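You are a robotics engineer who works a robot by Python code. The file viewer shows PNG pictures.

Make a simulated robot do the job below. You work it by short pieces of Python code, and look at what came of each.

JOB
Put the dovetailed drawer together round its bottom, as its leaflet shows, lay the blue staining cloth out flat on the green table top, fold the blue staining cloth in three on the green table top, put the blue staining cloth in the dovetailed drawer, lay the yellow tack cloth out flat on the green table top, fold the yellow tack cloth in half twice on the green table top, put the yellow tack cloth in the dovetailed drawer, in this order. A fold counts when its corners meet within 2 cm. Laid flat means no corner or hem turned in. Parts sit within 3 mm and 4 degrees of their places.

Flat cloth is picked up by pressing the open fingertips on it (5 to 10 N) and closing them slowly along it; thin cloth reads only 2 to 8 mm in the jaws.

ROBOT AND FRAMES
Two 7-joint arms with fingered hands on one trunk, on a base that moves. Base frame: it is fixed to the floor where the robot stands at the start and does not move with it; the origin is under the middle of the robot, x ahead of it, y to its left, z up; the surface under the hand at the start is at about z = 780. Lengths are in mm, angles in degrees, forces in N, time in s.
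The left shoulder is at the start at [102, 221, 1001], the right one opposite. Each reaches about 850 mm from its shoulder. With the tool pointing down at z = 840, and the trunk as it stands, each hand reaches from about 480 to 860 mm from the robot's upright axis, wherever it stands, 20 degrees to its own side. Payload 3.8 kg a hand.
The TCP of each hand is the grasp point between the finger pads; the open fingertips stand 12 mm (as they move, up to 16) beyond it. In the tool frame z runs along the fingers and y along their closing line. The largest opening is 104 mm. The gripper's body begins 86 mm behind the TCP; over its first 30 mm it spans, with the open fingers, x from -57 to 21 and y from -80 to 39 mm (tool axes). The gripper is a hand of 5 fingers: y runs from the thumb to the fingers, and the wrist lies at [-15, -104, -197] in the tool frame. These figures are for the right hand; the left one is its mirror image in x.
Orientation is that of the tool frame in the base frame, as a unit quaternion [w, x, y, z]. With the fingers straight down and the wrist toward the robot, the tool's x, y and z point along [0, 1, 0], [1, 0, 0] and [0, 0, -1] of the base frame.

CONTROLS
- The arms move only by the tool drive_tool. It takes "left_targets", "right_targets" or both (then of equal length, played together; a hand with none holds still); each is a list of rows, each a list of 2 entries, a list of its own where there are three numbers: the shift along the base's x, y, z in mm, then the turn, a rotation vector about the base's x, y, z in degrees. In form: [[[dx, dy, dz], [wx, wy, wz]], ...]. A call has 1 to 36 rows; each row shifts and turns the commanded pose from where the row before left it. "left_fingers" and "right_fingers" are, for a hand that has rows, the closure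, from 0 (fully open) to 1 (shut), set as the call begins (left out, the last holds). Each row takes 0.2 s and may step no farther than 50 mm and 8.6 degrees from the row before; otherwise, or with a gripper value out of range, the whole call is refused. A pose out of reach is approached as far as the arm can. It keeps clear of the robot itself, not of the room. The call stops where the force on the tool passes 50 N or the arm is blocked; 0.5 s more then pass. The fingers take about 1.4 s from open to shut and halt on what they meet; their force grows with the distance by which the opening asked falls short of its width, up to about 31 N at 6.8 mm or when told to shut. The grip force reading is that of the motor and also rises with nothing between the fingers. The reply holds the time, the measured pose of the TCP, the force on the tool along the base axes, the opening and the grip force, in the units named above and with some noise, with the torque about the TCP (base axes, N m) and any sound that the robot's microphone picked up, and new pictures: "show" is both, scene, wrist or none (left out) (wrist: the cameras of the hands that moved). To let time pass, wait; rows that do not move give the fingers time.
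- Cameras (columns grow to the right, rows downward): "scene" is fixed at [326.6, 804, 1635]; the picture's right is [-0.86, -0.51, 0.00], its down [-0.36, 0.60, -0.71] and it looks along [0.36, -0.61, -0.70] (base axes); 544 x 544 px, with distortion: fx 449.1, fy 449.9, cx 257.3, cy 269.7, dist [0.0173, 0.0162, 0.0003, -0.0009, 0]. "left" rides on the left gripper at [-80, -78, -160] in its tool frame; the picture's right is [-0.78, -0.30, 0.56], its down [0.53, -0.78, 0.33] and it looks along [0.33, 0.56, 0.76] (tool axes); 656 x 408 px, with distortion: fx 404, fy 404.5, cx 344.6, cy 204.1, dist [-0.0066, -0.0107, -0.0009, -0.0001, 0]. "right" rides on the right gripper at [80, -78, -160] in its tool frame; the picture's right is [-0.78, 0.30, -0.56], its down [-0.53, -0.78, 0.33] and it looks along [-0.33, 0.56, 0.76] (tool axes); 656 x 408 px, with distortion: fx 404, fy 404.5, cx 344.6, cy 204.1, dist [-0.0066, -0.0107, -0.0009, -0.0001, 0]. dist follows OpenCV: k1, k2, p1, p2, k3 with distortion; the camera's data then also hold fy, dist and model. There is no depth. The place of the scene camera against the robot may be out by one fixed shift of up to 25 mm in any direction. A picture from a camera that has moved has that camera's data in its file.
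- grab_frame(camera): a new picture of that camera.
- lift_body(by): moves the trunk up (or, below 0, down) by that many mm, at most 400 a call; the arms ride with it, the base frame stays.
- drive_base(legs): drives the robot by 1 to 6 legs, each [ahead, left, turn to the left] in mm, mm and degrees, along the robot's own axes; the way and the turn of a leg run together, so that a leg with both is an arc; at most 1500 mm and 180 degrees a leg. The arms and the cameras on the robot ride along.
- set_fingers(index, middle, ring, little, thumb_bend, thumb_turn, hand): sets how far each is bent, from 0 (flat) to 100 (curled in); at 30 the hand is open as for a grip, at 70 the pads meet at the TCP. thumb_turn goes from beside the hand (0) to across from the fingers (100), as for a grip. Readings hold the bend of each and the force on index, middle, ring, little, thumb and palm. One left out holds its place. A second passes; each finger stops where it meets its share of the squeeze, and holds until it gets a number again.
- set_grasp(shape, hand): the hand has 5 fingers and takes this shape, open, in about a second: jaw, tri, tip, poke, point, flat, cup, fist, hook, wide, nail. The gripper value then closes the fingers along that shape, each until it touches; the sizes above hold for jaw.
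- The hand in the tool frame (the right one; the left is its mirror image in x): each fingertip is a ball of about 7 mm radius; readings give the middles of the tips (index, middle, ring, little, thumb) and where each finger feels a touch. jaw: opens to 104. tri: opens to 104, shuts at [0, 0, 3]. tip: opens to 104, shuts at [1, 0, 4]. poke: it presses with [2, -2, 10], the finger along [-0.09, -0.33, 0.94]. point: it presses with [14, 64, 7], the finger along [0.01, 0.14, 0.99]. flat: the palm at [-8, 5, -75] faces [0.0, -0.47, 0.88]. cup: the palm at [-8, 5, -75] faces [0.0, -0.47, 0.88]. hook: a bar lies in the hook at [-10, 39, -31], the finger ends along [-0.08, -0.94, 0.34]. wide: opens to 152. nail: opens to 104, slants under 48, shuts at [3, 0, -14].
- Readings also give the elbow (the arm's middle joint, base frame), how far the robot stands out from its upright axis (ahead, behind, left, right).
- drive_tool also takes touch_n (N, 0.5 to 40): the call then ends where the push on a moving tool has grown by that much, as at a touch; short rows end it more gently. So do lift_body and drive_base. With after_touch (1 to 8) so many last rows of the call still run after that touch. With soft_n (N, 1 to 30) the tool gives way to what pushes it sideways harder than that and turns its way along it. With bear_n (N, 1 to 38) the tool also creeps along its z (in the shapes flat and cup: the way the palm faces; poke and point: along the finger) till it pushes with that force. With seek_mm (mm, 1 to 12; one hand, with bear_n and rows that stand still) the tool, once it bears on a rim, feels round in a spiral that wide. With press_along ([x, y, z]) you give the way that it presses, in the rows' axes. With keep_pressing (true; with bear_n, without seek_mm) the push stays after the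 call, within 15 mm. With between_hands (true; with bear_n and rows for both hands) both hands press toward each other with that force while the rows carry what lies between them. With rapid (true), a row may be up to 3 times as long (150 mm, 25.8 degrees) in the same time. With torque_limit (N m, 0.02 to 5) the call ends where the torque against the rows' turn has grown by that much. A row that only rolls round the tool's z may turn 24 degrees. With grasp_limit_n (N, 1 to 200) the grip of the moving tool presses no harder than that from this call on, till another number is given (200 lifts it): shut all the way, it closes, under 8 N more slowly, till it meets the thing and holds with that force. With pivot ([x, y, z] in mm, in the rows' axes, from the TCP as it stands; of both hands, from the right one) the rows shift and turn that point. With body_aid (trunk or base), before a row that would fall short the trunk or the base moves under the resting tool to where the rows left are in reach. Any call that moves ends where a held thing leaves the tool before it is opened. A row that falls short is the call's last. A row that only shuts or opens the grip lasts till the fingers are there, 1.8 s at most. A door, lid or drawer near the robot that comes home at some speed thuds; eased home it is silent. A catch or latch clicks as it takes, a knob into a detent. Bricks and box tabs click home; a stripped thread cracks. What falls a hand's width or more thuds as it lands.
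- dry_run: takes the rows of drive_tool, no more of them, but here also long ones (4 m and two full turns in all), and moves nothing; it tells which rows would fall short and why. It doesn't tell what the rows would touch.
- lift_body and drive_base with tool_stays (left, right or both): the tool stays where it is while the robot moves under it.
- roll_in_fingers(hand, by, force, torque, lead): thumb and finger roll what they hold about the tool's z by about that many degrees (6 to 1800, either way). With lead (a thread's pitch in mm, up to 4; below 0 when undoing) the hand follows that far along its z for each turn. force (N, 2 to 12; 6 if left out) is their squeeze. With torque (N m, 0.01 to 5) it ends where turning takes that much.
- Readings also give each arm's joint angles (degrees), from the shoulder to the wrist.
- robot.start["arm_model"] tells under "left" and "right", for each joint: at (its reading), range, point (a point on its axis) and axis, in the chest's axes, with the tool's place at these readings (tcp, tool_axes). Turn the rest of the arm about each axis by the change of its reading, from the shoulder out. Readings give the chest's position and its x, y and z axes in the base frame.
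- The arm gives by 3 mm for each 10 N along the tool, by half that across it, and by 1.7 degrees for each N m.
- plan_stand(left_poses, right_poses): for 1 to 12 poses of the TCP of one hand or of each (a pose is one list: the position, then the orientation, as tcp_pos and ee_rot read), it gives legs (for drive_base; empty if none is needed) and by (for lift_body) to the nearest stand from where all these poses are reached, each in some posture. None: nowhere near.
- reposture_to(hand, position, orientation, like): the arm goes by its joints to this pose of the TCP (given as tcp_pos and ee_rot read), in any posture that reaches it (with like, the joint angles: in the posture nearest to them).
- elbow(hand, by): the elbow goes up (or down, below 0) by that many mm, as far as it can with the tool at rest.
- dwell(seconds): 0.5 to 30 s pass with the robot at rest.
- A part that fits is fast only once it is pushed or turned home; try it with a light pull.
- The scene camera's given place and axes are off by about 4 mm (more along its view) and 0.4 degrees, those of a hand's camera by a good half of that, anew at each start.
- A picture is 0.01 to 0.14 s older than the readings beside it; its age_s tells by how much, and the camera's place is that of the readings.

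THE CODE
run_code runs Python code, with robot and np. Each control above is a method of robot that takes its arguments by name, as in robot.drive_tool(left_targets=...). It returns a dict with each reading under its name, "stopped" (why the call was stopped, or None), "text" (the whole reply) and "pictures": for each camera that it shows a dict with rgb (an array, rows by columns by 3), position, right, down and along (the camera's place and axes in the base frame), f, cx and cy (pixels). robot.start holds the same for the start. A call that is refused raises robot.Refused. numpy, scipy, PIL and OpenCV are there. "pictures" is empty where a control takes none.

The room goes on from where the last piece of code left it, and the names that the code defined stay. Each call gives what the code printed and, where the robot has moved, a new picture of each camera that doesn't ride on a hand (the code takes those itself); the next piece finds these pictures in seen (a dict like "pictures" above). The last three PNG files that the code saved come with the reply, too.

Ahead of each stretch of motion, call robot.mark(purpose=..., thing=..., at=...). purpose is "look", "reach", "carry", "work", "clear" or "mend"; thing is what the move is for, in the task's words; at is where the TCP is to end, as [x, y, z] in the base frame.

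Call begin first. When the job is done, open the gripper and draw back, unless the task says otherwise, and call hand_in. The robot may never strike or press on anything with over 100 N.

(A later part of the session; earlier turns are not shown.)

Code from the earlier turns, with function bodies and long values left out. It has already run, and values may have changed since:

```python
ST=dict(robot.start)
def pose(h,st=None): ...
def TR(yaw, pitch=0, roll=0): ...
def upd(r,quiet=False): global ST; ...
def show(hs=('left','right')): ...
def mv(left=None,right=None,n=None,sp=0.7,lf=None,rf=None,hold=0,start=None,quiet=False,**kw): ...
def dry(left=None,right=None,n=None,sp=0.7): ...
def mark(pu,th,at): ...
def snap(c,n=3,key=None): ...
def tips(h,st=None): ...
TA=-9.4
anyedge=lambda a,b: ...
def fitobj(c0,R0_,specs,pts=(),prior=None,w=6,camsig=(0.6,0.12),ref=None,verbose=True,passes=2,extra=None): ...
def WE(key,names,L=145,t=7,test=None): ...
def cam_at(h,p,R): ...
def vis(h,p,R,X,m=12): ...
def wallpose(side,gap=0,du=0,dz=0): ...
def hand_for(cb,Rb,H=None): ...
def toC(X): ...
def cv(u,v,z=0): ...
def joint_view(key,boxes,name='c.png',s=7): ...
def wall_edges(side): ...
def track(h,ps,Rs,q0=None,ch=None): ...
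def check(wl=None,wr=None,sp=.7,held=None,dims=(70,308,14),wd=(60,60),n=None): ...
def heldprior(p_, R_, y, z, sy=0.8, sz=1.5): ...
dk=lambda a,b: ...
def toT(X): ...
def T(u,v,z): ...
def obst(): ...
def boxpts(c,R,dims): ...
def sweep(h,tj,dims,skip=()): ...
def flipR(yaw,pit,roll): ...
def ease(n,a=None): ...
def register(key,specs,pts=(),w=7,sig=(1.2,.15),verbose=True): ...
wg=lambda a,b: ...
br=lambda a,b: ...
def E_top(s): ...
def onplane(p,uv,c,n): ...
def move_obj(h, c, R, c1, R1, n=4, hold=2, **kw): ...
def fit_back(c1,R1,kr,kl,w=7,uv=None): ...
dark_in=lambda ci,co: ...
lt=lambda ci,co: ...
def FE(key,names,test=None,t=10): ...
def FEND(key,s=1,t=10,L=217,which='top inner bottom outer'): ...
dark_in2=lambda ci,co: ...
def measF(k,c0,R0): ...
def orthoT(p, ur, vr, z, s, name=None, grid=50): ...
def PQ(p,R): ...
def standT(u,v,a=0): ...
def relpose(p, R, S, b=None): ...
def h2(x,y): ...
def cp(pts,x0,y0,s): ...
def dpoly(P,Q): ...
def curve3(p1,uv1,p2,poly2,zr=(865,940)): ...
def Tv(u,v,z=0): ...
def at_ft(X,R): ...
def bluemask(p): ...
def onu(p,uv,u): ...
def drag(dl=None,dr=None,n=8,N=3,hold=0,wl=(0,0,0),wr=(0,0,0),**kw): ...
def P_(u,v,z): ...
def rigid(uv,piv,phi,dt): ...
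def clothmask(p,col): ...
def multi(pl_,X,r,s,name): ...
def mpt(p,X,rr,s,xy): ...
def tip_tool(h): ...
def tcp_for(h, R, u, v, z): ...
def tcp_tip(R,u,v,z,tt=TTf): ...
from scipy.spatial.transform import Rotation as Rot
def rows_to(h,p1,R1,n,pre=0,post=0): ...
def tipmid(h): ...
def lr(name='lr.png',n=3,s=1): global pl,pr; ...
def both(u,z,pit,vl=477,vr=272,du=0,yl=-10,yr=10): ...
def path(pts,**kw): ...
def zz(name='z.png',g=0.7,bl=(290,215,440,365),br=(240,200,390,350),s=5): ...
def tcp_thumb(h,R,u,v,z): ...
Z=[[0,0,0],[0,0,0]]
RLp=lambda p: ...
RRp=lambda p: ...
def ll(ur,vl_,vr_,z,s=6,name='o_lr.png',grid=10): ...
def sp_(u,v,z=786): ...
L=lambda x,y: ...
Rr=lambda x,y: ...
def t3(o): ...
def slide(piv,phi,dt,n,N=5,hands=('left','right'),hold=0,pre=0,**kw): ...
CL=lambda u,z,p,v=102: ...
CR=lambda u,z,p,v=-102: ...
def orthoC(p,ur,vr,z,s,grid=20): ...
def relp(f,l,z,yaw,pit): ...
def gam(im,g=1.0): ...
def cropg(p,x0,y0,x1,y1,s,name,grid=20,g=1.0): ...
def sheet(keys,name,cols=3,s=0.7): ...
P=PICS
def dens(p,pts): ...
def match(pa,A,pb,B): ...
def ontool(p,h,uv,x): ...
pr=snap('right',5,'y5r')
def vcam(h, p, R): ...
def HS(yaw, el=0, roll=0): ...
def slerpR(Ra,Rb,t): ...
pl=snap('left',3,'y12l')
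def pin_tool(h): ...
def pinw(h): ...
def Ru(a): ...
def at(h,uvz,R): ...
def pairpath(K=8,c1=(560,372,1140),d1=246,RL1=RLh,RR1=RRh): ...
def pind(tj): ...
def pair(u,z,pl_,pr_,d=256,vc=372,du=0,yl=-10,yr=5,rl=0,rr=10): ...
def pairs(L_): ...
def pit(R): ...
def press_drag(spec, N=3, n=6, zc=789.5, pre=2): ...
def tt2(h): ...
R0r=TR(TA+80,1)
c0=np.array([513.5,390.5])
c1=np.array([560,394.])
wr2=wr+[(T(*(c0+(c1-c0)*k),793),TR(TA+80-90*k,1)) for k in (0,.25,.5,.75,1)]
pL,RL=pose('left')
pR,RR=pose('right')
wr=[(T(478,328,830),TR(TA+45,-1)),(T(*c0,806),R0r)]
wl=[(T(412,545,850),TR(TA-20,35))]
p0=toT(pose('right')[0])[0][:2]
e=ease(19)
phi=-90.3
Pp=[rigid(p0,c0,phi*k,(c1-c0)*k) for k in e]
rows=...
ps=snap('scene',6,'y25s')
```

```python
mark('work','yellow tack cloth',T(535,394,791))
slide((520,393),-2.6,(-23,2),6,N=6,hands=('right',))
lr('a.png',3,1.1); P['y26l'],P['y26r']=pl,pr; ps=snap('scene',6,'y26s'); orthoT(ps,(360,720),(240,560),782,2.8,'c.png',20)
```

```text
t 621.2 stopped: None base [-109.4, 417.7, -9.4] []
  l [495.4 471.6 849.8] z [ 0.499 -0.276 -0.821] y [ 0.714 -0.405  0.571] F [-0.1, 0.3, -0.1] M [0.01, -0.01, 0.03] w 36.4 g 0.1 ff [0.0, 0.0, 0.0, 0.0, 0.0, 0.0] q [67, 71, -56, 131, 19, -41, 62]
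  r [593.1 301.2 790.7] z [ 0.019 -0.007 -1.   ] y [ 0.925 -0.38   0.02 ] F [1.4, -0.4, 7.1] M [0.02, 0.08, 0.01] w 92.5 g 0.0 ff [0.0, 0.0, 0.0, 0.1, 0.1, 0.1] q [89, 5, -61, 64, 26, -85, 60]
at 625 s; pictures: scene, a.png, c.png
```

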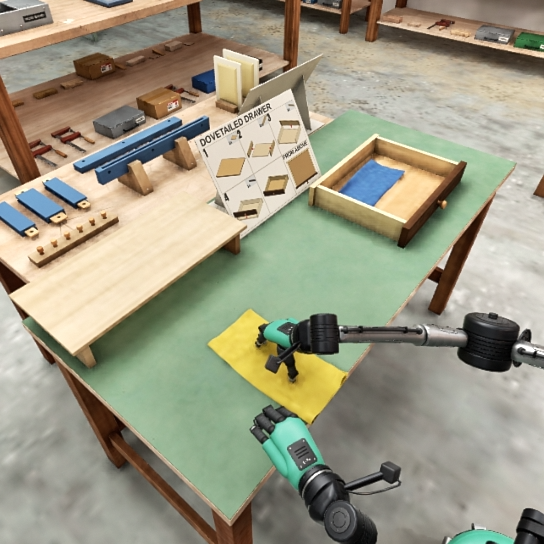

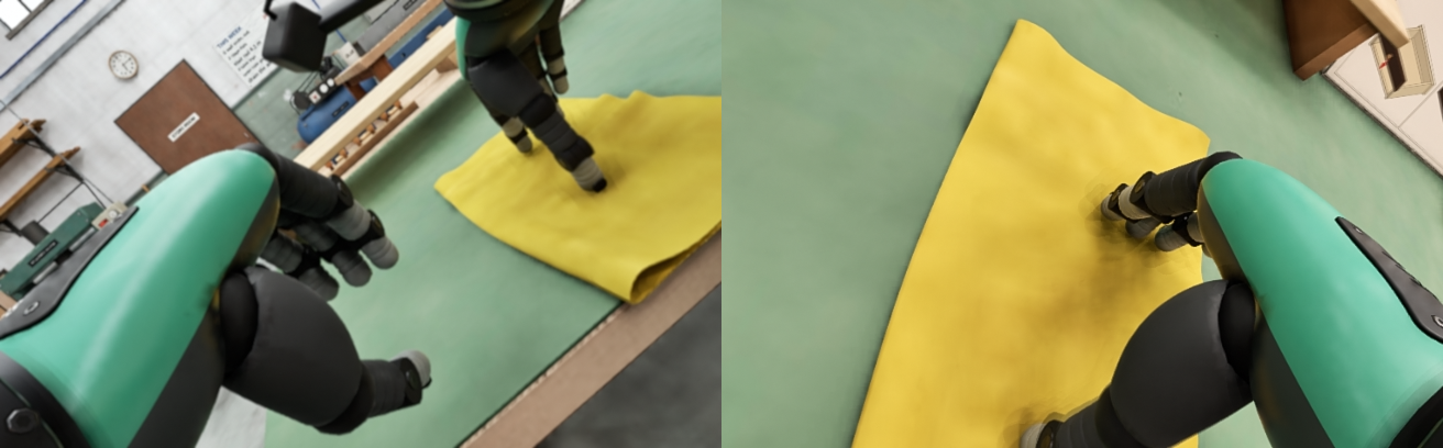

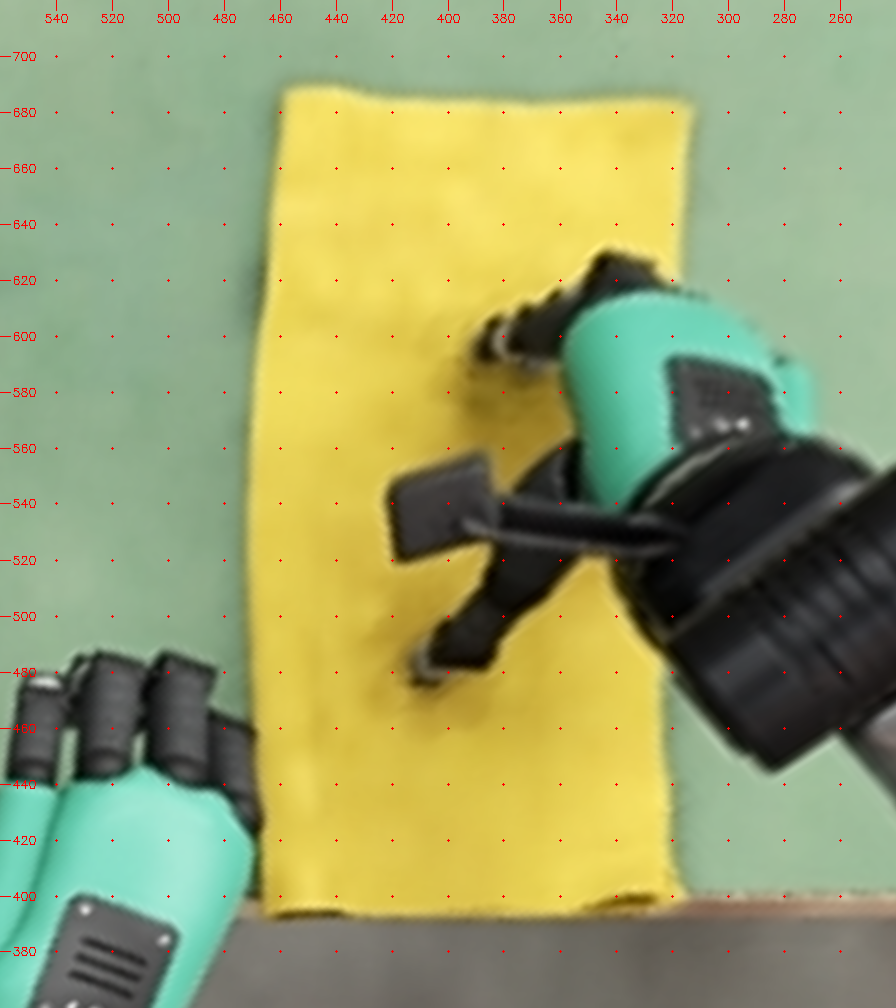

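```python
RL2=lambda p:TR(TA-20,p); RR2=lambda p:TR(TA+20,p)
IXl=np.array([-6.3,9.8,4.3]); IXr=np.array([6.3,9.8,4.3])
def ix(h,u,v,z,R): return T(u,v,z)-R@(IXl if h=='left' else IXr)
hl=ix('left',414,444,835,RL2(46)); hr=ix('right',414,343,835,RR2(46))
mark('reach','yellow tack cloth',ix('right',414,343,790,RR2(47)))
pR,RR=pose('right')
for i in range(3):
    r=mv(None,[(pR+[0,0,26],RR)],n=2,quiet=True); print(r['stopped'])
    if not r['stopped']: break
wr=[(T(480,358,850),TR(TA+8,22)),(hr,RR2(46))]; wl=[(T(408,520,846),TR(TA-20,39)),(hl,RL2(46))]
r=dry(wl,wr); tj=check(wl,wr,wd=(38,60))
print(np.round([np.linalg.norm(a+Ra@[-80,-78,-160]-b-Rb@[80,-78,-160]) for a,Ra,b,Rb in zip(*tj['left'],*tj['right'])]))
print(np.round([toT(b+Rb@[0,-60,2])[0][2] for b,Rb in zip(*tj['right'])]))
```

```text
None
12 rows; every row is in reach
left fingertips at the last pose, as now bent (base frame): [[490.0, 365.0, 847.0], [499.0, 379.0, 847.0], [505.0, 395.0, 849.0], [505.0, 412.0, 860.0], [460.0, 389.0, 810.0]]
right fingertips at the last pose, as now bent (base frame): [[495.0, 276.0, 870.0], [500.0, 260.0, 870.0], [500.0, 243.0, 872.0], [487.0, 225.0, 885.0], [414.0, 255.0, 786.0]]
left rows 12 maxerr 0 min margin 12 elbow clear 207 end q [ 56.  53. -59. 129. -14. -48.  73.] [190. 809. 862.]
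right rows 12 maxerr 0 min margin 15 elbow clear 203 end q [ 58.  52. -60. 129. -14. -49.  73.] [ 50. -53. 864.]
hand-hand [96, 92, 86, 79, 78, 83, 94, 108, 108, 94, 85, 84, 85]
[243. 237. 224. 205. 186. 165. 146. 126. 108.  94.  85.  84.  85.]
[811. 813. 818. 824. 827. 828. 827. 822. 815. 807. 798. 790. 786.]
at 626 s; pictures: scene
```

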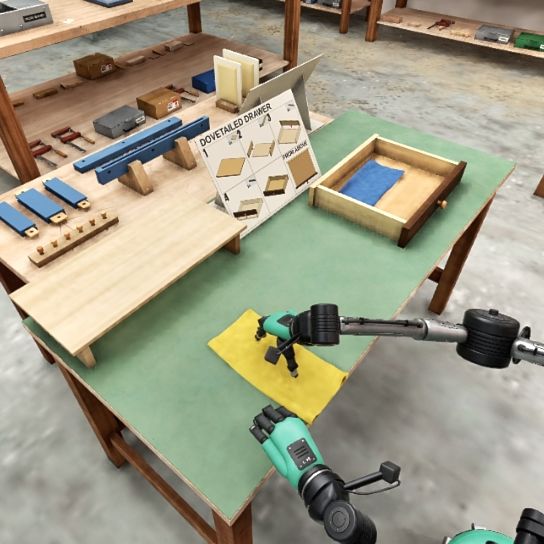

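```python
mv(wl,wr,rf=0.6,grasp_limit_n=20)
for h in ('left','right'): upd(robot.set_fingers(index=68,middle=68,ring=45,little=45,thumb_bend=27,hand=h),True)
for h in ('left','right'): print(h,ST[h+'_bend'],toT(tips(h)).round(1).tolist())
lr('a.png',4,1.1); P['y27l'],P['y27r']=pl,pr; ps=snap('scene',6,'y27s'); orthoT(ps,(360,720),(240,560),782,2.8,'c.png',20)
ll((370,470),(380,490),(300,410),782,5,'b.png',10)
```

```text
t 631.1 stopped: None base [-109.4, 417.7, -9.4] []
  l [475.  378.4 832.3] z [ 0.628 -0.351 -0.694] y [ 0.605 -0.34   0.72 ] F [0.5, -0.7, -0.4] M [-0.01, 0.02, 0.02] w 36.4 g 0.2 ff [0.0, 0.0, 0.1, 0.0, 0.0, 0.1] q [56, 52, -59, 130, -14, -49, 73]
  r [453.9 263.7 830.2] z [ 0.707  0.127 -0.696] y [0.684 0.13  0.718] F [-0.2, 0.4, -0.6] M [0.03, 0.0, 0.03] w 41.2 g 0.0 ff [0.0, 0.1, 0.1, 0.0, 0.1, 0.1] q [57, 52, -60, 130, -14, -49, 73]
left [67.0, 68.0, 45.0, 45.0, 33.0, 100.0] [[414.0, 442.1, 836.4], [420.0, 458.3, 836.3], [441.7, 467.1, 859.2], [440.7, 483.5, 870.8], [369.0, 471.0, 788.8]]
right [67.0, 68.0, 45.0, 50.0, 33.0, 100.0] [[412.5, 342.7, 834.2], [417.6, 327.4, 833.0], [441.1, 317.7, 857.8], [433.5, 301.3, 862.7], [367.4, 314.5, 786.2]]
at 634 s; pictures: scene, a.png, c.png, b.png
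```

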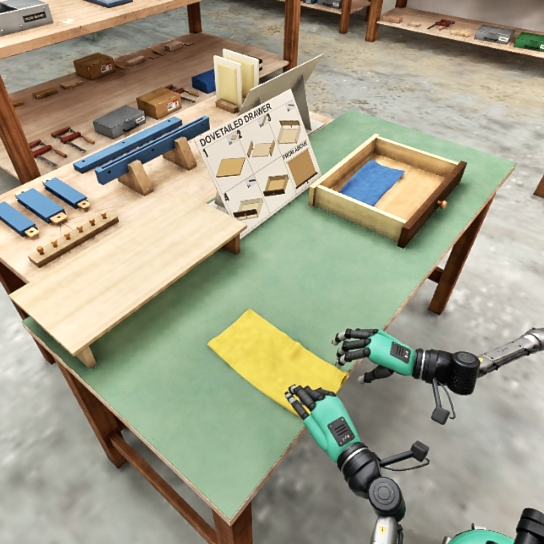

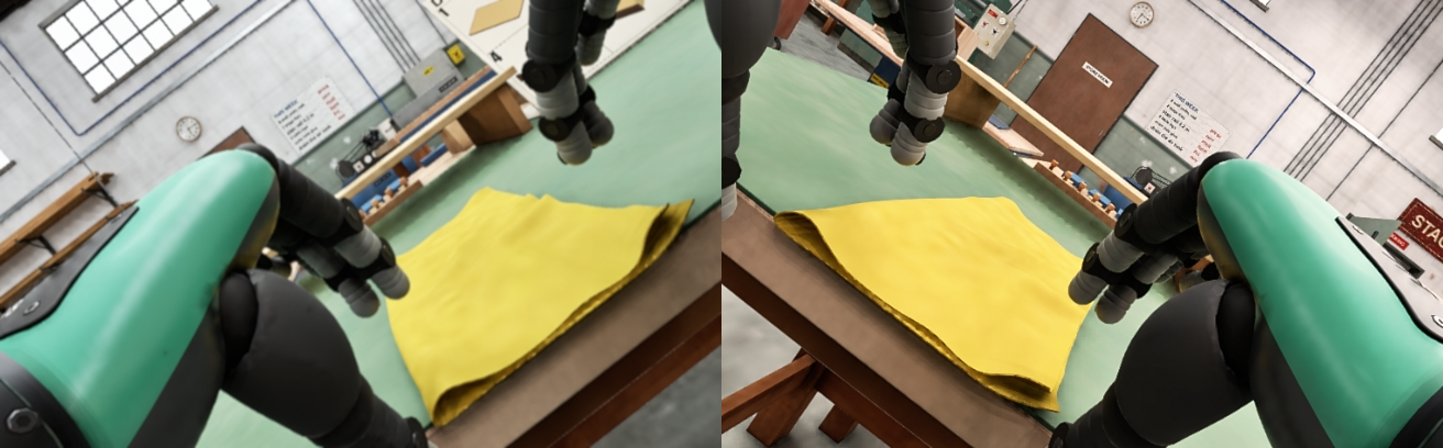

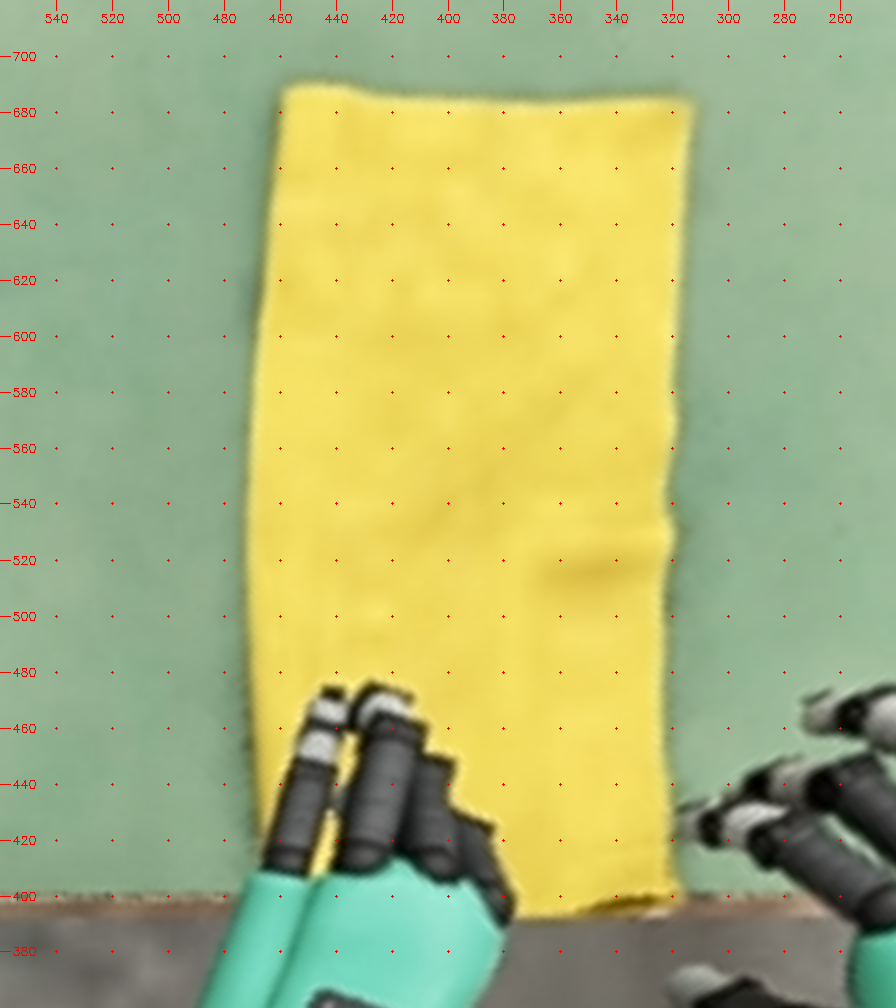

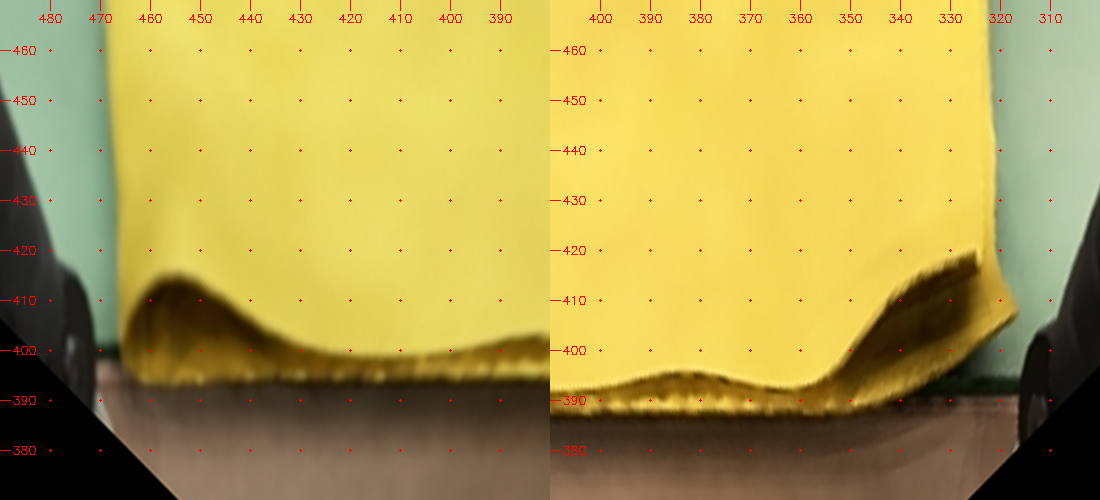

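```python
cropg(pl,560,160,656,260,8,'a.png',10,0.8); cropg(pr,220,320,330,408,8,'b.png',10,0.8)
print('top',t3([(pl,(668/1.1,204/1.1)),(pr,(329/1.1,387/1.1))]))
print('bot',t3([(pl,(694/1.1,199/1.1)),(pr,(336/1.1,411/1.1))]))
print('crease',t3([(pl,(433/1.1,421/1.1)),(pr,(53/1.1,216/1.1))]))
print('far right',t3([(pl,(487/1.1,187/1.1)),(pr,(286/1.1,197/1.1))]))
```

```text
top (array([400.7, 327.8, 794.1]), [[2.2, 2.0], [1.7, -2.4]])
bot (array([395.8, 319.9, 790.7]), [[3.3, 2.8], [2.3, -3.6]])
crease (array([392. , 464. , 784.7]), [[3.2, 4.5], [4.0, -3.7]])
far right (array([393.7, 389.6, 850.3]), [[1.4, 1.7], [1.4, -1.7]])
at 634 s; pictures: a.png, b.png
```

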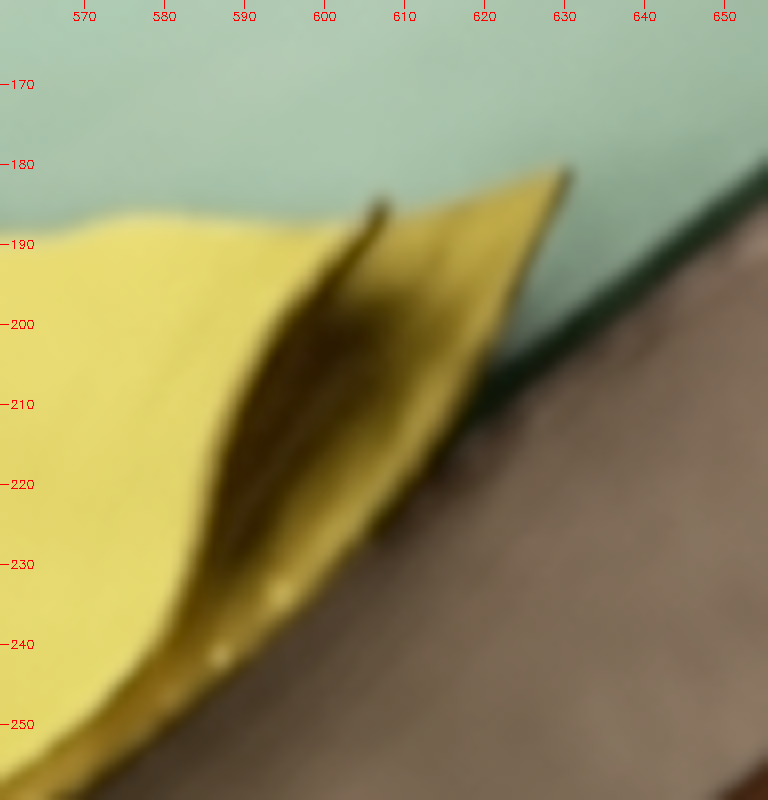

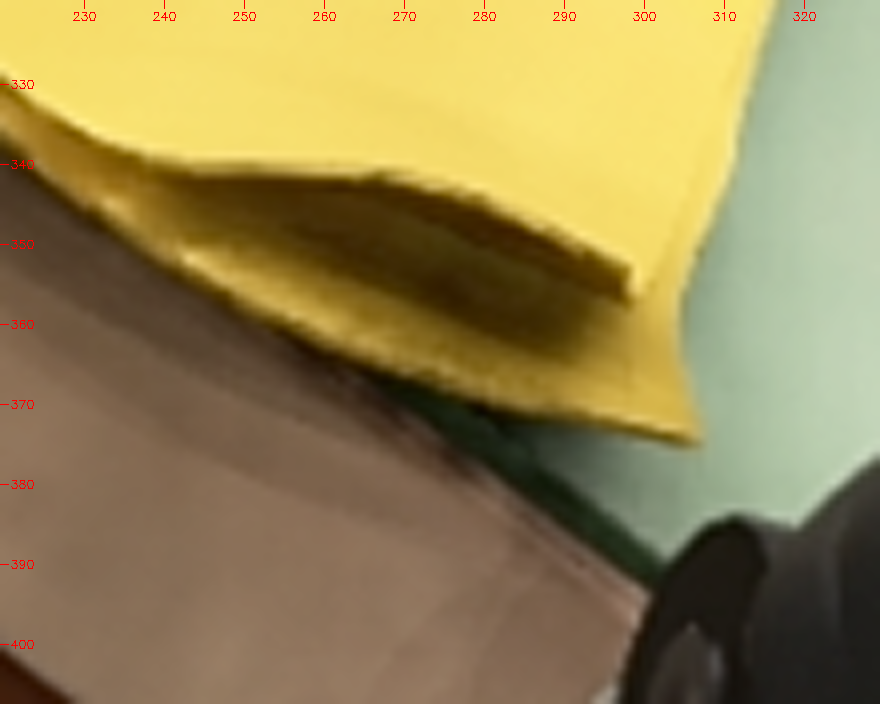

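```python
gl=ix('left',414.5,443,800,RL2(48)); gr=ix('right',416,344,800,RR2(48))
mv([(gl,RL2(48))],[(gr,RR2(48))],n=4,grasp_limit_n=10,quiet=True)
for h in ('left','right'): print(h,ST[h+'_bend'],toT(tips(h)).round(1).tolist())
mark('work','yellow tack cloth',ix('right',402,344,789,RR2(50)))
press_drag({'left':(404.5,0,RL2(50)),'right':(404.5,0,RR2(50))},N=3.5,n=4,zc=790,pre=3)
for h in ('left','right'): print(h,ST[h+'_bend'],toT(tips(h)).round(1).tolist())
lr('a.png',3,1.1); zz('b.png',0.7,(290,215,440,365),(240,200,390,350),4); ps=snap('scene',4,'y28s'); orthoT(ps,(360,720),(240,560),782,2.8,'c.png',20)
```

```text
left [67.0, 68.0, 45.0, 48.0, 33.0, 100.0] [[414.3, 443.1, 800.0], [420.3, 459.3, 800.0], [441.2, 468.4, 823.5], [438.0, 485.6, 832.4], [370.8, 471.5, 750.8]]
right [68.0, 68.0, 45.0, 46.0, 33.0, 100.0] [[416.8, 342.1, 800.3], [422.0, 326.8, 799.0], [444.7, 316.7, 824.3], [440.7, 300.3, 831.5], [373.4, 314.6, 750.4]]
t 637.3 stopped: None base [-109.4, 417.7, -9.4] []
  l [462.9 383.5 781.7] z [ 0.666 -0.38  -0.642] y [ 0.559 -0.316  0.767] F [0.6, 0.1, 2.2] M [0.0, -0.02, 0.03] w 59.2 g 0.0 ff [0.1, 0.0, 0.0, 0.1, 0.1, 0.0] q [44, 51, -57, 126, -35, -43, 83]
  r [444.  265.  782.7] z [ 0.756  0.145 -0.638] y [0.627 0.12  0.77 ] F [0.5, -0.6, 2.9] M [-0.01, -0.01, -0.01] w 58.8 g 0.1 ff [0.1, 0.0, 0.0, 0.0, 0.0, 0.0] q [45, 51, -59, 126, -35, -43, 84]
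left [65.0, 66.0, 45.0, 45.0, 33.0, 100.0] [[402.2, 444.9, 787.6], [407.6, 461.3, 788.2], [427.2, 470.6, 810.5], [426.3, 487.8, 821.0], [359.2, 472.8, 735.5]]
right [66.0, 66.0, 45.0, 45.0, 33.0, 100.0] [[402.8, 343.1, 788.7], [408.1, 327.2, 787.1], [428.9, 316.6, 812.5], [426.3, 300.9, 822.6], [360.7, 315.1, 735.7]]
at 637 s; pictures: scene, a.png, b.png, c.png
```

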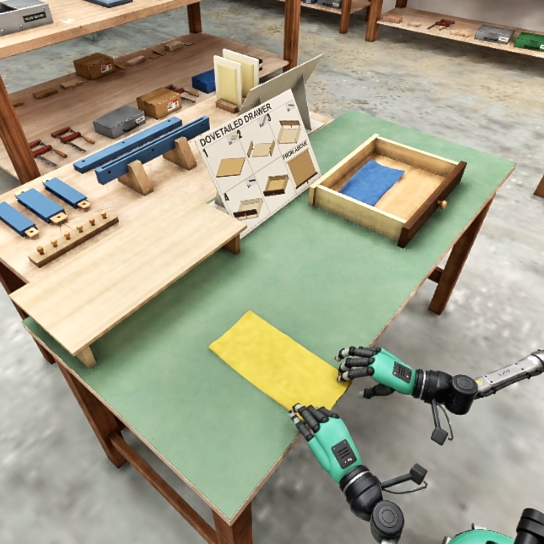

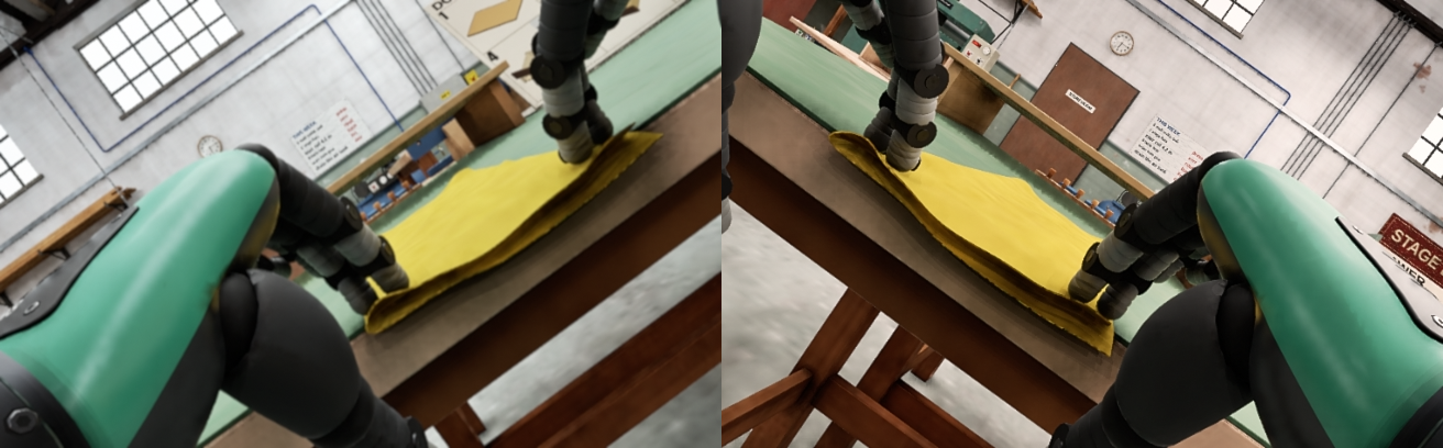

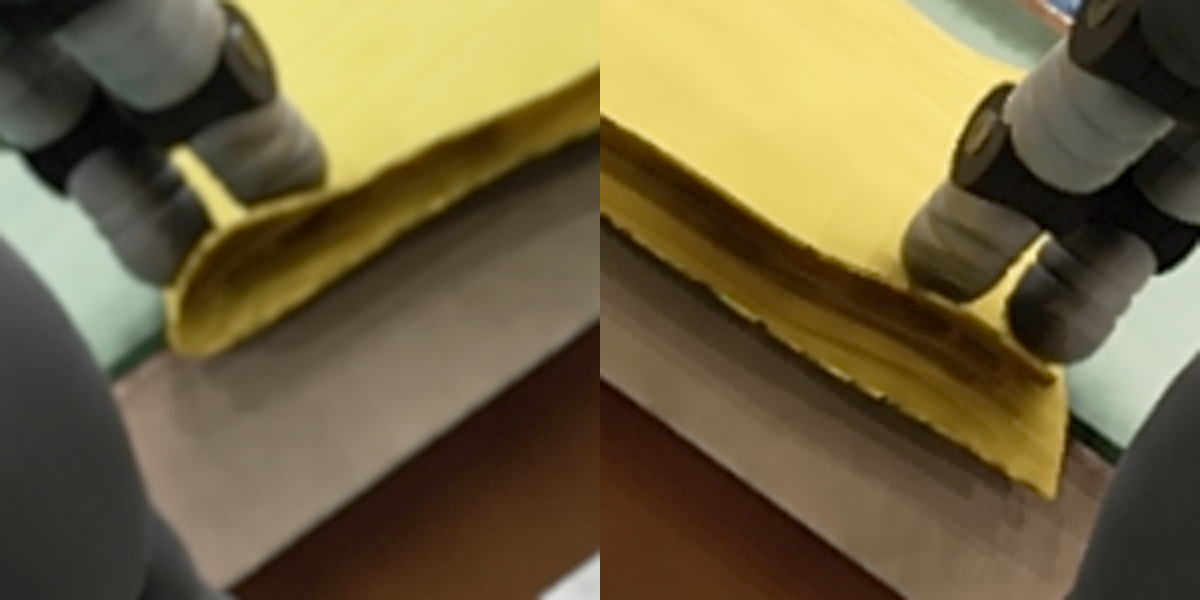

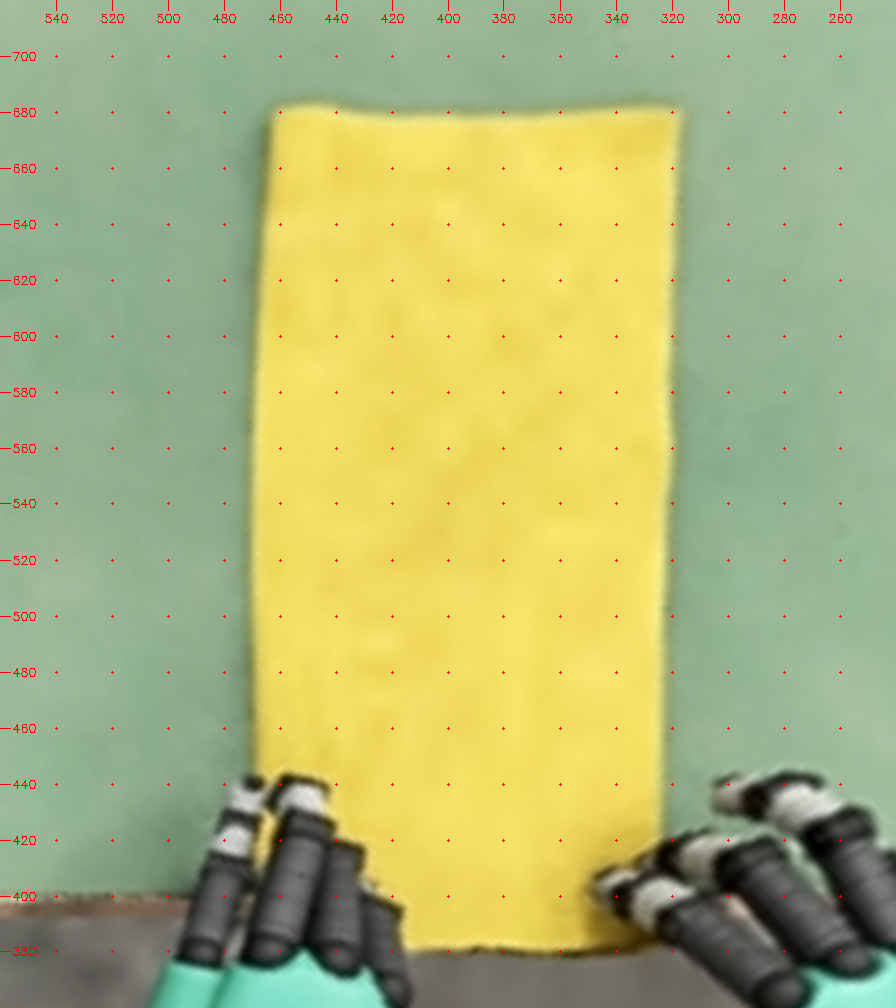

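```python
for h in ('left','right'): upd(robot.set_fingers(thumb_bend=82,hand=h),True)
upd(robot.dwell(seconds=0.5),True)
show()
for h in ('left','right'): print(h,ST[h+'_bend'],toT(tips(h)).round(1).tolist())
lr('a.png',3,1.1); P['y29l'],P['y29r']=pl,pr; zz('b.png',0.7,(290,195,440,345),(240,190,390,340),4); zz('c.png',0.7,(470,60,620,210),(70,60,220,210),4)
```

```text
t 640.7 stopped: None base [-109.4, 417.7, -9.4] []
  l [462.5 381.9 781.3] z [ 0.666 -0.38  -0.642] y [ 0.559 -0.316  0.767] F [0.0, -0.3, 2.5] M [0.04, -0.05, -0.01] w 0.1 g 0.0 ff [0.0, 0.0, 0.0, 0.0, 0.0, 0.0] q [44, 51, -57, 126, -35, -43, 83]
  r [443.6 265.2 782.7] z [ 0.756  0.145 -0.638] y [0.627 0.12  0.77 ] F [-0.9, 0.2, 2.3] M [0.02, -0.03, 0.02] w 1.7 g 0.1 ff [0.1, 0.1, 0.0, 0.1, 0.1, 0.0] q [45, 51, -59, 126, -35, -43, 84]
left [60.0, 64.0, 45.0, 47.0, 77.0, 100.0] [[406.1, 441.6, 790.5], [409.4, 459.5, 788.0], [427.1, 468.9, 810.1], [423.5, 486.3, 818.6], [393.4, 447.1, 786.6]]
right [62.0, 65.0, 45.0, 45.0, 79.0, 100.0] [[405.8, 346.0, 790.9], [409.5, 327.4, 789.8], [428.5, 316.7, 812.5], [425.9, 301.1, 822.6], [391.5, 337.9, 784.2]]
at 641 s; pictures: scene, a.png, b.png, c.png
```

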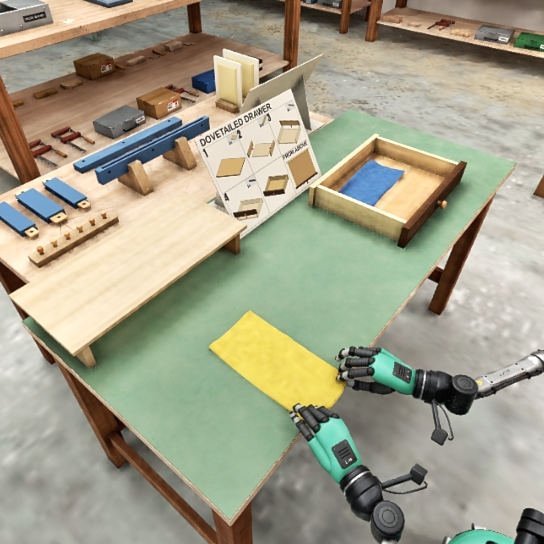

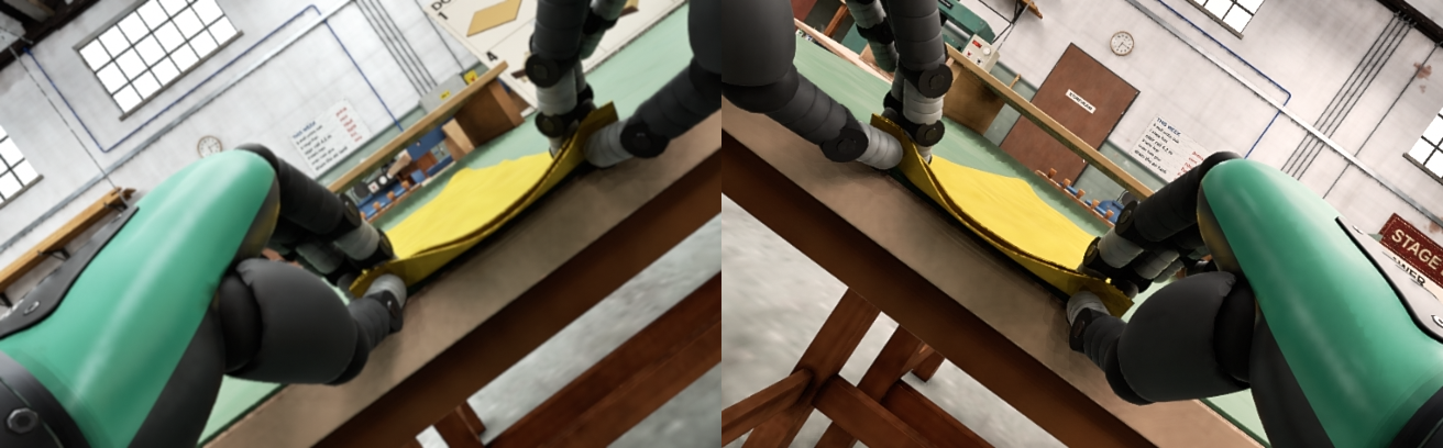

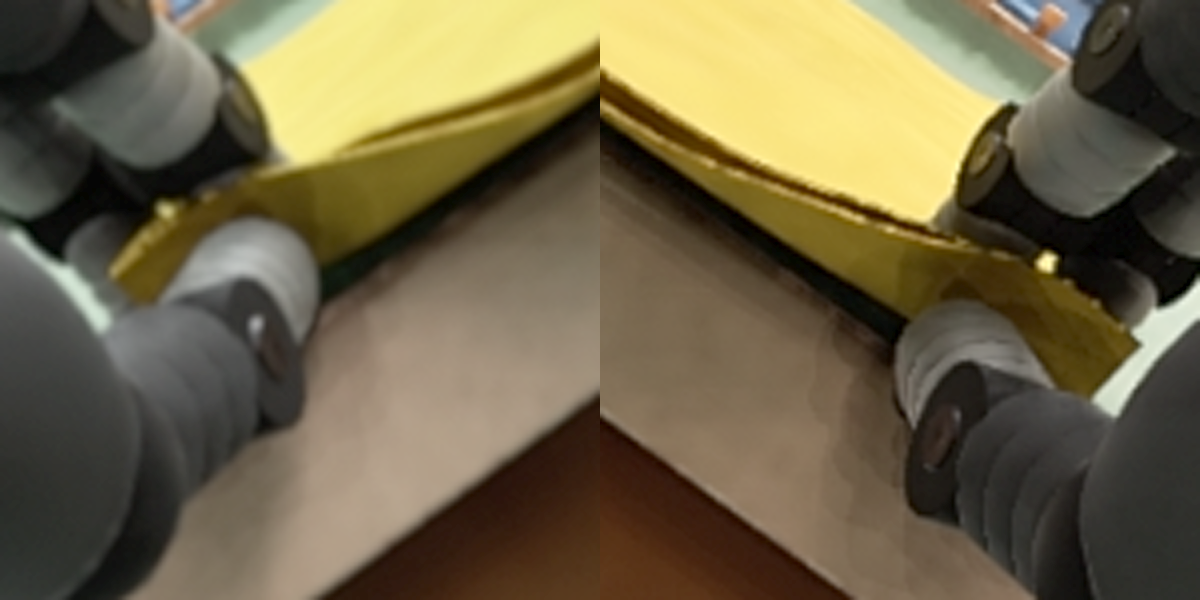

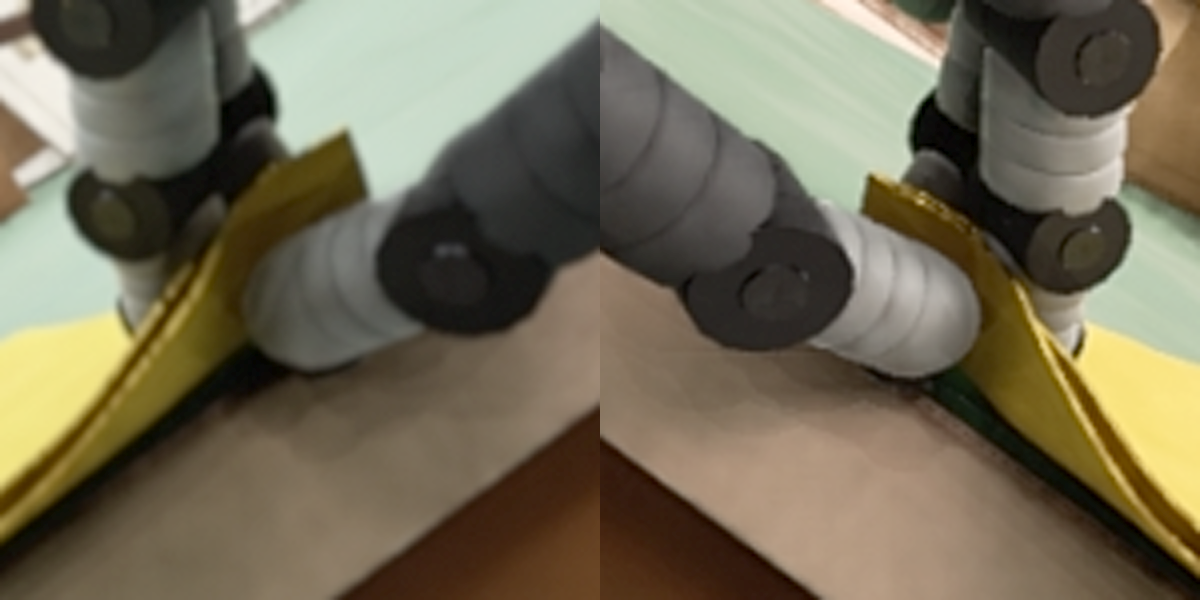

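```python
PT={h:pin_tool(h) for h in ('left','right')}; print(PT,pinw('left'),pinw('right'))
def Rv(a): return Rot.from_rotvec(np.radians(a)*Tv(0,1,0)).as_matrix()
def pairs2(L_,d=103,vc=393,du=0):
    return [at('left',(u+du/2,vc+d/2,z),Rv(th)@RL2(50)) for u,z,th in L_],[at('right',(u-du/2,vc-d/2,z),Rv(th)@RR2(50)) for u,z,th in L_]
full=[(397,805,7),(385,835,18),(362,865,32),(348,890,42),(382,908,47),(427,908,51),(482,880,55),(525,835,58),(555,802,58)]
wl,wr=pairs2(full); r=dry(wl,wr,sp=0.55); tj=check(wl,wr,wd=(5,5),sp=0.55)
if 'every row' in r['text']:
    mark('work','yellow tack cloth',wr[-1][0])
    wl,wr=pairs2(full[:2]); mv(wl,wr,n=4)
    PT={h:pin_tool(h) for h in ('left','right')}; print(PT,pinw('left'),pinw('right'))
    lr('a.png',3,1.1); zz('b.png',0.7,(290,195,440,345),(240,190,390,340),4); ps=snap('scene',4,'y30s'); orthoT(ps,(360,720),(240,560),782,2.8,'c.png',20)
```

```text
{'left': array([-5.5 , 10.85,  1.65]), 'right': array([5.9 , 8.05, 2.1 ])} [399.7444757  444.31633657 788.56746381] [398.62567863 341.96272874 787.5569124 ]
23 rows; every row is in reach
left fingertips at the last pose, as now bent (base frame): [[625.0, 345.0, 796.0], [628.0, 363.0, 792.0], [657.0, 368.0, 789.0], [665.0, 384.0, 797.0], [616.0, 353.0, 804.0]]
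right fingertips at the last pose, as now bent (base frame): [[610.0, 247.0, 796.0], [609.0, 231.0, 792.0], [636.0, 215.0, 788.0], [640.0, 198.0, 796.0], [596.0, 242.0, 804.0]]
left rows 23 maxerr 0 min margin 9 elbow clear 191 end q [ 89.  20. -55.  61.  63. -70.  26.] [303. 649. 933.]
right rows 23 maxerr 0 min margin 10 elbow clear 192 end q [ 90.  19. -56.  60.  64. -69.  25.] [208.  64. 936.]
hand-hand [88, 88, 87, 87, 87, 87, 87, 87, 87, 87, 87, 87, 87, 87, 87, 87, 87, 87, 87, 87, 87, 87, 87, 87]
t 642.0 stopped: None base [-109.5, 417.7, -9.4] []
  l [446.6 385.6 827.6] z [ 0.438 -0.337 -0.833] y [ 0.765 -0.346  0.542] F [-0.2, 0.5, 0.1] M [-0.01, -0.02, -0.02] w 0.6 g 0.1 ff [0.0, 0.1, 0.0, 0.0, 0.0, 0.0] q [60, 54, -56, 134, 9, -57, 66]
  r [427.7 265.6 829.6] z [ 0.521  0.171 -0.836] y [0.838 0.082 0.539] F [-0.4, 0.0, -0.1] M [0.02, 0.04, 0.02] w 0.2 g 0.0 ff [0.0, 0.0, 0.0, 0.1, 0.0, 0.1] q [62, 53, -57, 134, 9, -58, 66]
{'left': array([-6.1 , 12.85,  1.65]), 'right': array([ 6.15, 13.25,  1.1 ])} [386.89694271 444.4130347  833.84233216] [387.92844215 340.85499904 836.43739401]
at 642 s; pictures: scene, a.png, b.png, c.png
```

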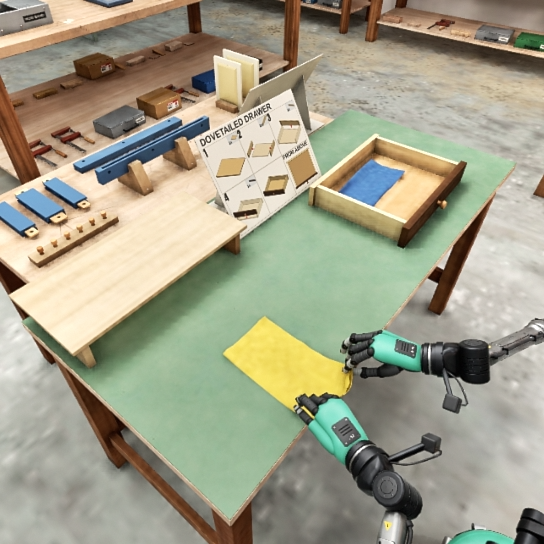

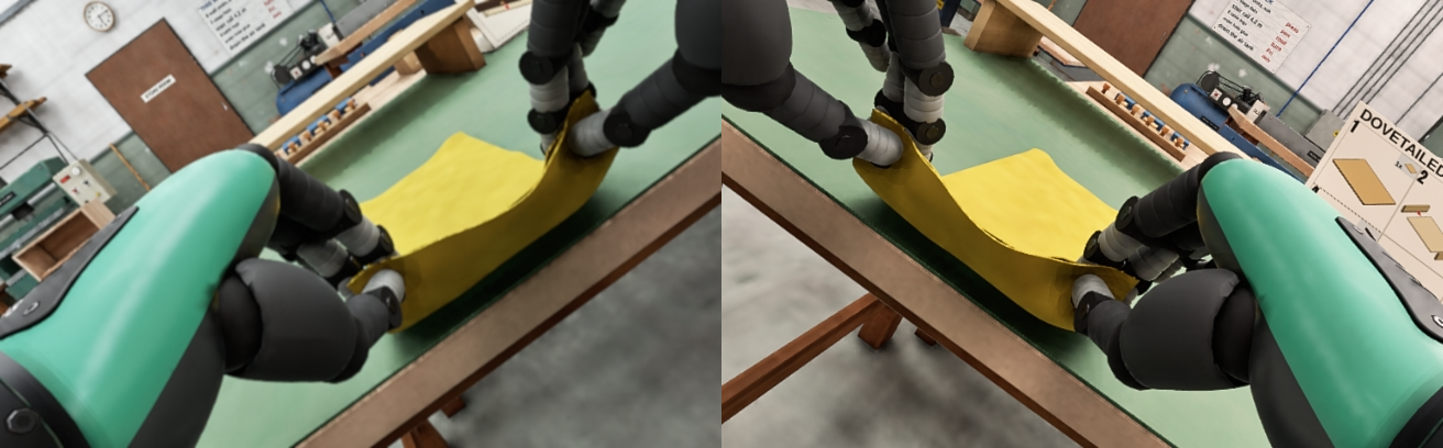

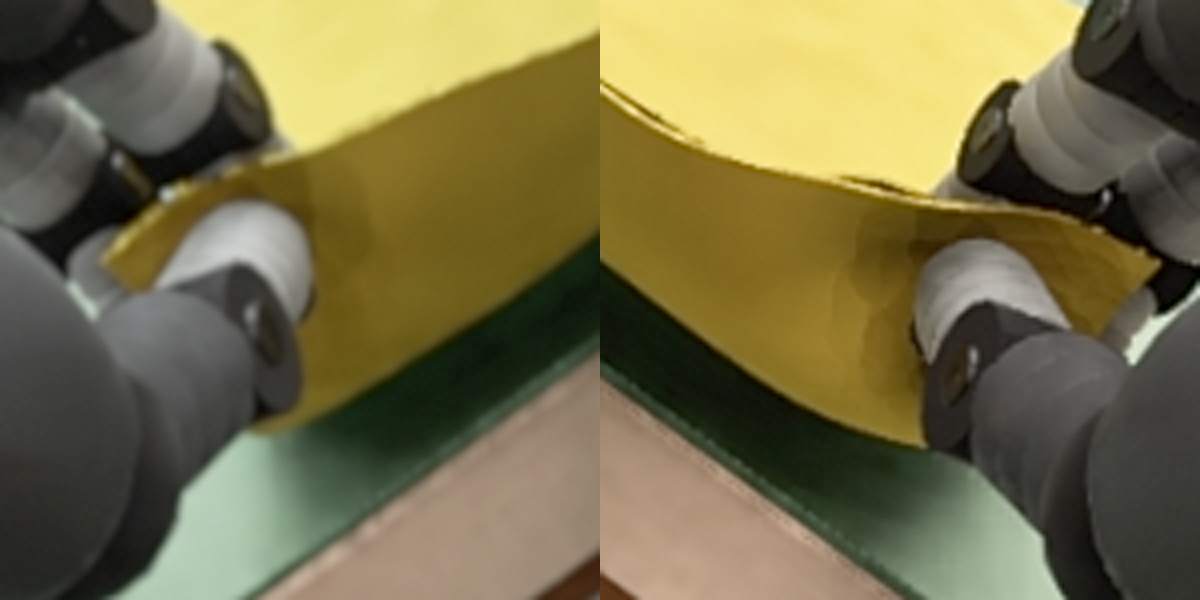

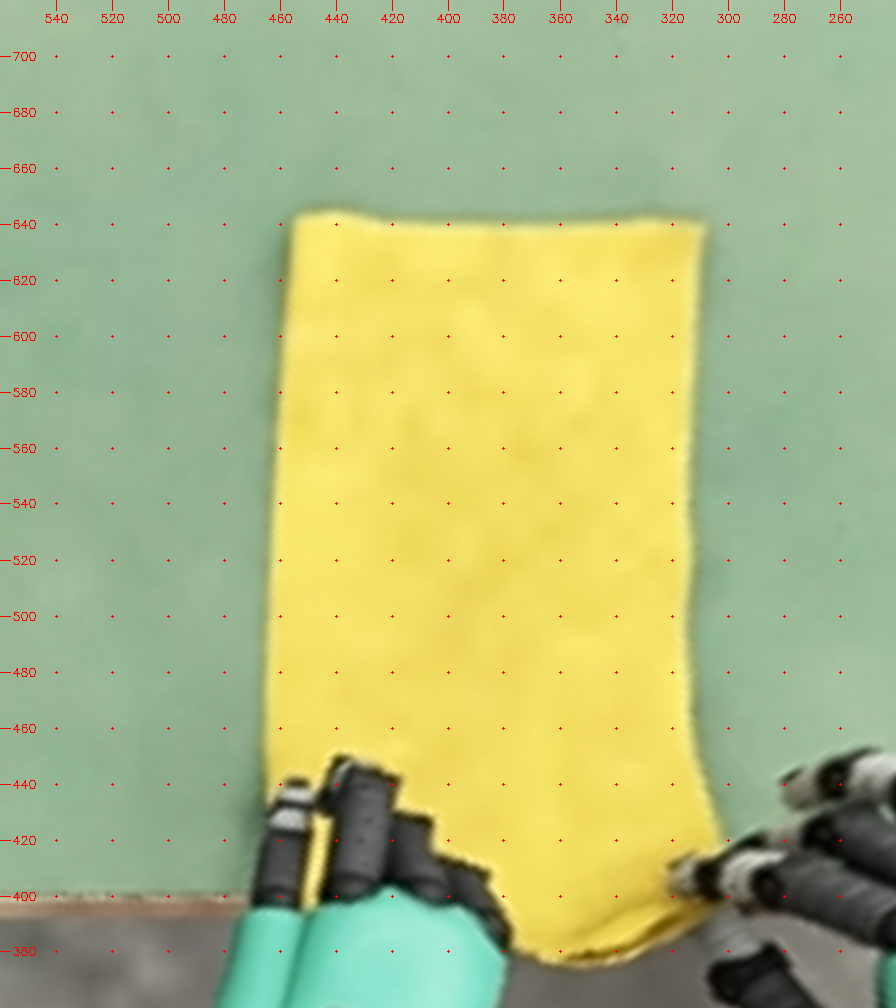

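```python
wl,wr=pairs2([(368,865,32),(356,890,42),(385,906,47),(427,906,51),(480,880,55),(522,838,58)],d=104.5,vc=390)
r=dry(wl,wr,sp=0.55)
if 'every row' in r['text']:
    mv(wl,wr,sp=0.55)
    PT={h:pin_tool(h) for h in ('left','right')}; print(PT,pinw('left'),pinw('right'))
    lr('a.png',3,1.1); P['y31l'],P['y31r']=pl,pr; ll((480,610),(290,480),(290,480),783,3.5,'b.png',10); ps=snap('scene',4,'y31s'); orthoT(ps,(380,640),(260,520),782,3.5,'c.png',20)
```

```text
16 rows; every row is in reach
left fingertips at the last pose, as now bent (base frame): [[591.0, 347.0, 834.0], [591.0, 367.0, 831.0], [623.0, 371.0, 827.0], [629.0, 388.0, 834.0], [583.0, 355.0, 843.0]]
right fingertips at the last pose, as now bent (base frame): [[576.0, 252.0, 834.0], [569.0, 234.0, 830.0], [599.0, 218.0, 826.0], [602.0, 201.0, 834.0], [565.0, 248.0, 843.0]]
t 645.8 stopped: None base [-109.4, 417.7, -9.4] []
  l [576.1 362.5 838. ] z [-0.203 -0.229 -0.952] y [ 0.919 -0.381 -0.104] F [0.1, 0.1, -0.7] M [0.06, -0.02, 0.0] w 0.6 g 0.1 ff [0.0, 0.0, 0.0, 0.1, 0.0, 0.1] q [88, 25, -53, 75, 62, -76, 32]
  r [558.1 241.3 837.1] z [-0.118  0.288 -0.95 ] y [ 0.993  0.059 -0.105] F [-0.3, -0.3, -0.2] M [0.01, -0.02, 0.01] w 0.2 g 0.0 ff [0.1, 0.0, 0.0, 0.1, 0.0, 0.0] q [89, 26, -55, 75, 64, -75, 33]
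{'left': array([-6.2 , 13.25,  1.  ]), 'right': array([ 6.15, 13.25,  1.1 ])} [520.66592469 442.65388304 837.44585966] [522.75228227 338.19099418 836.45821565]
at 646 s; pictures: scene, a.png, b.png, c.png
```

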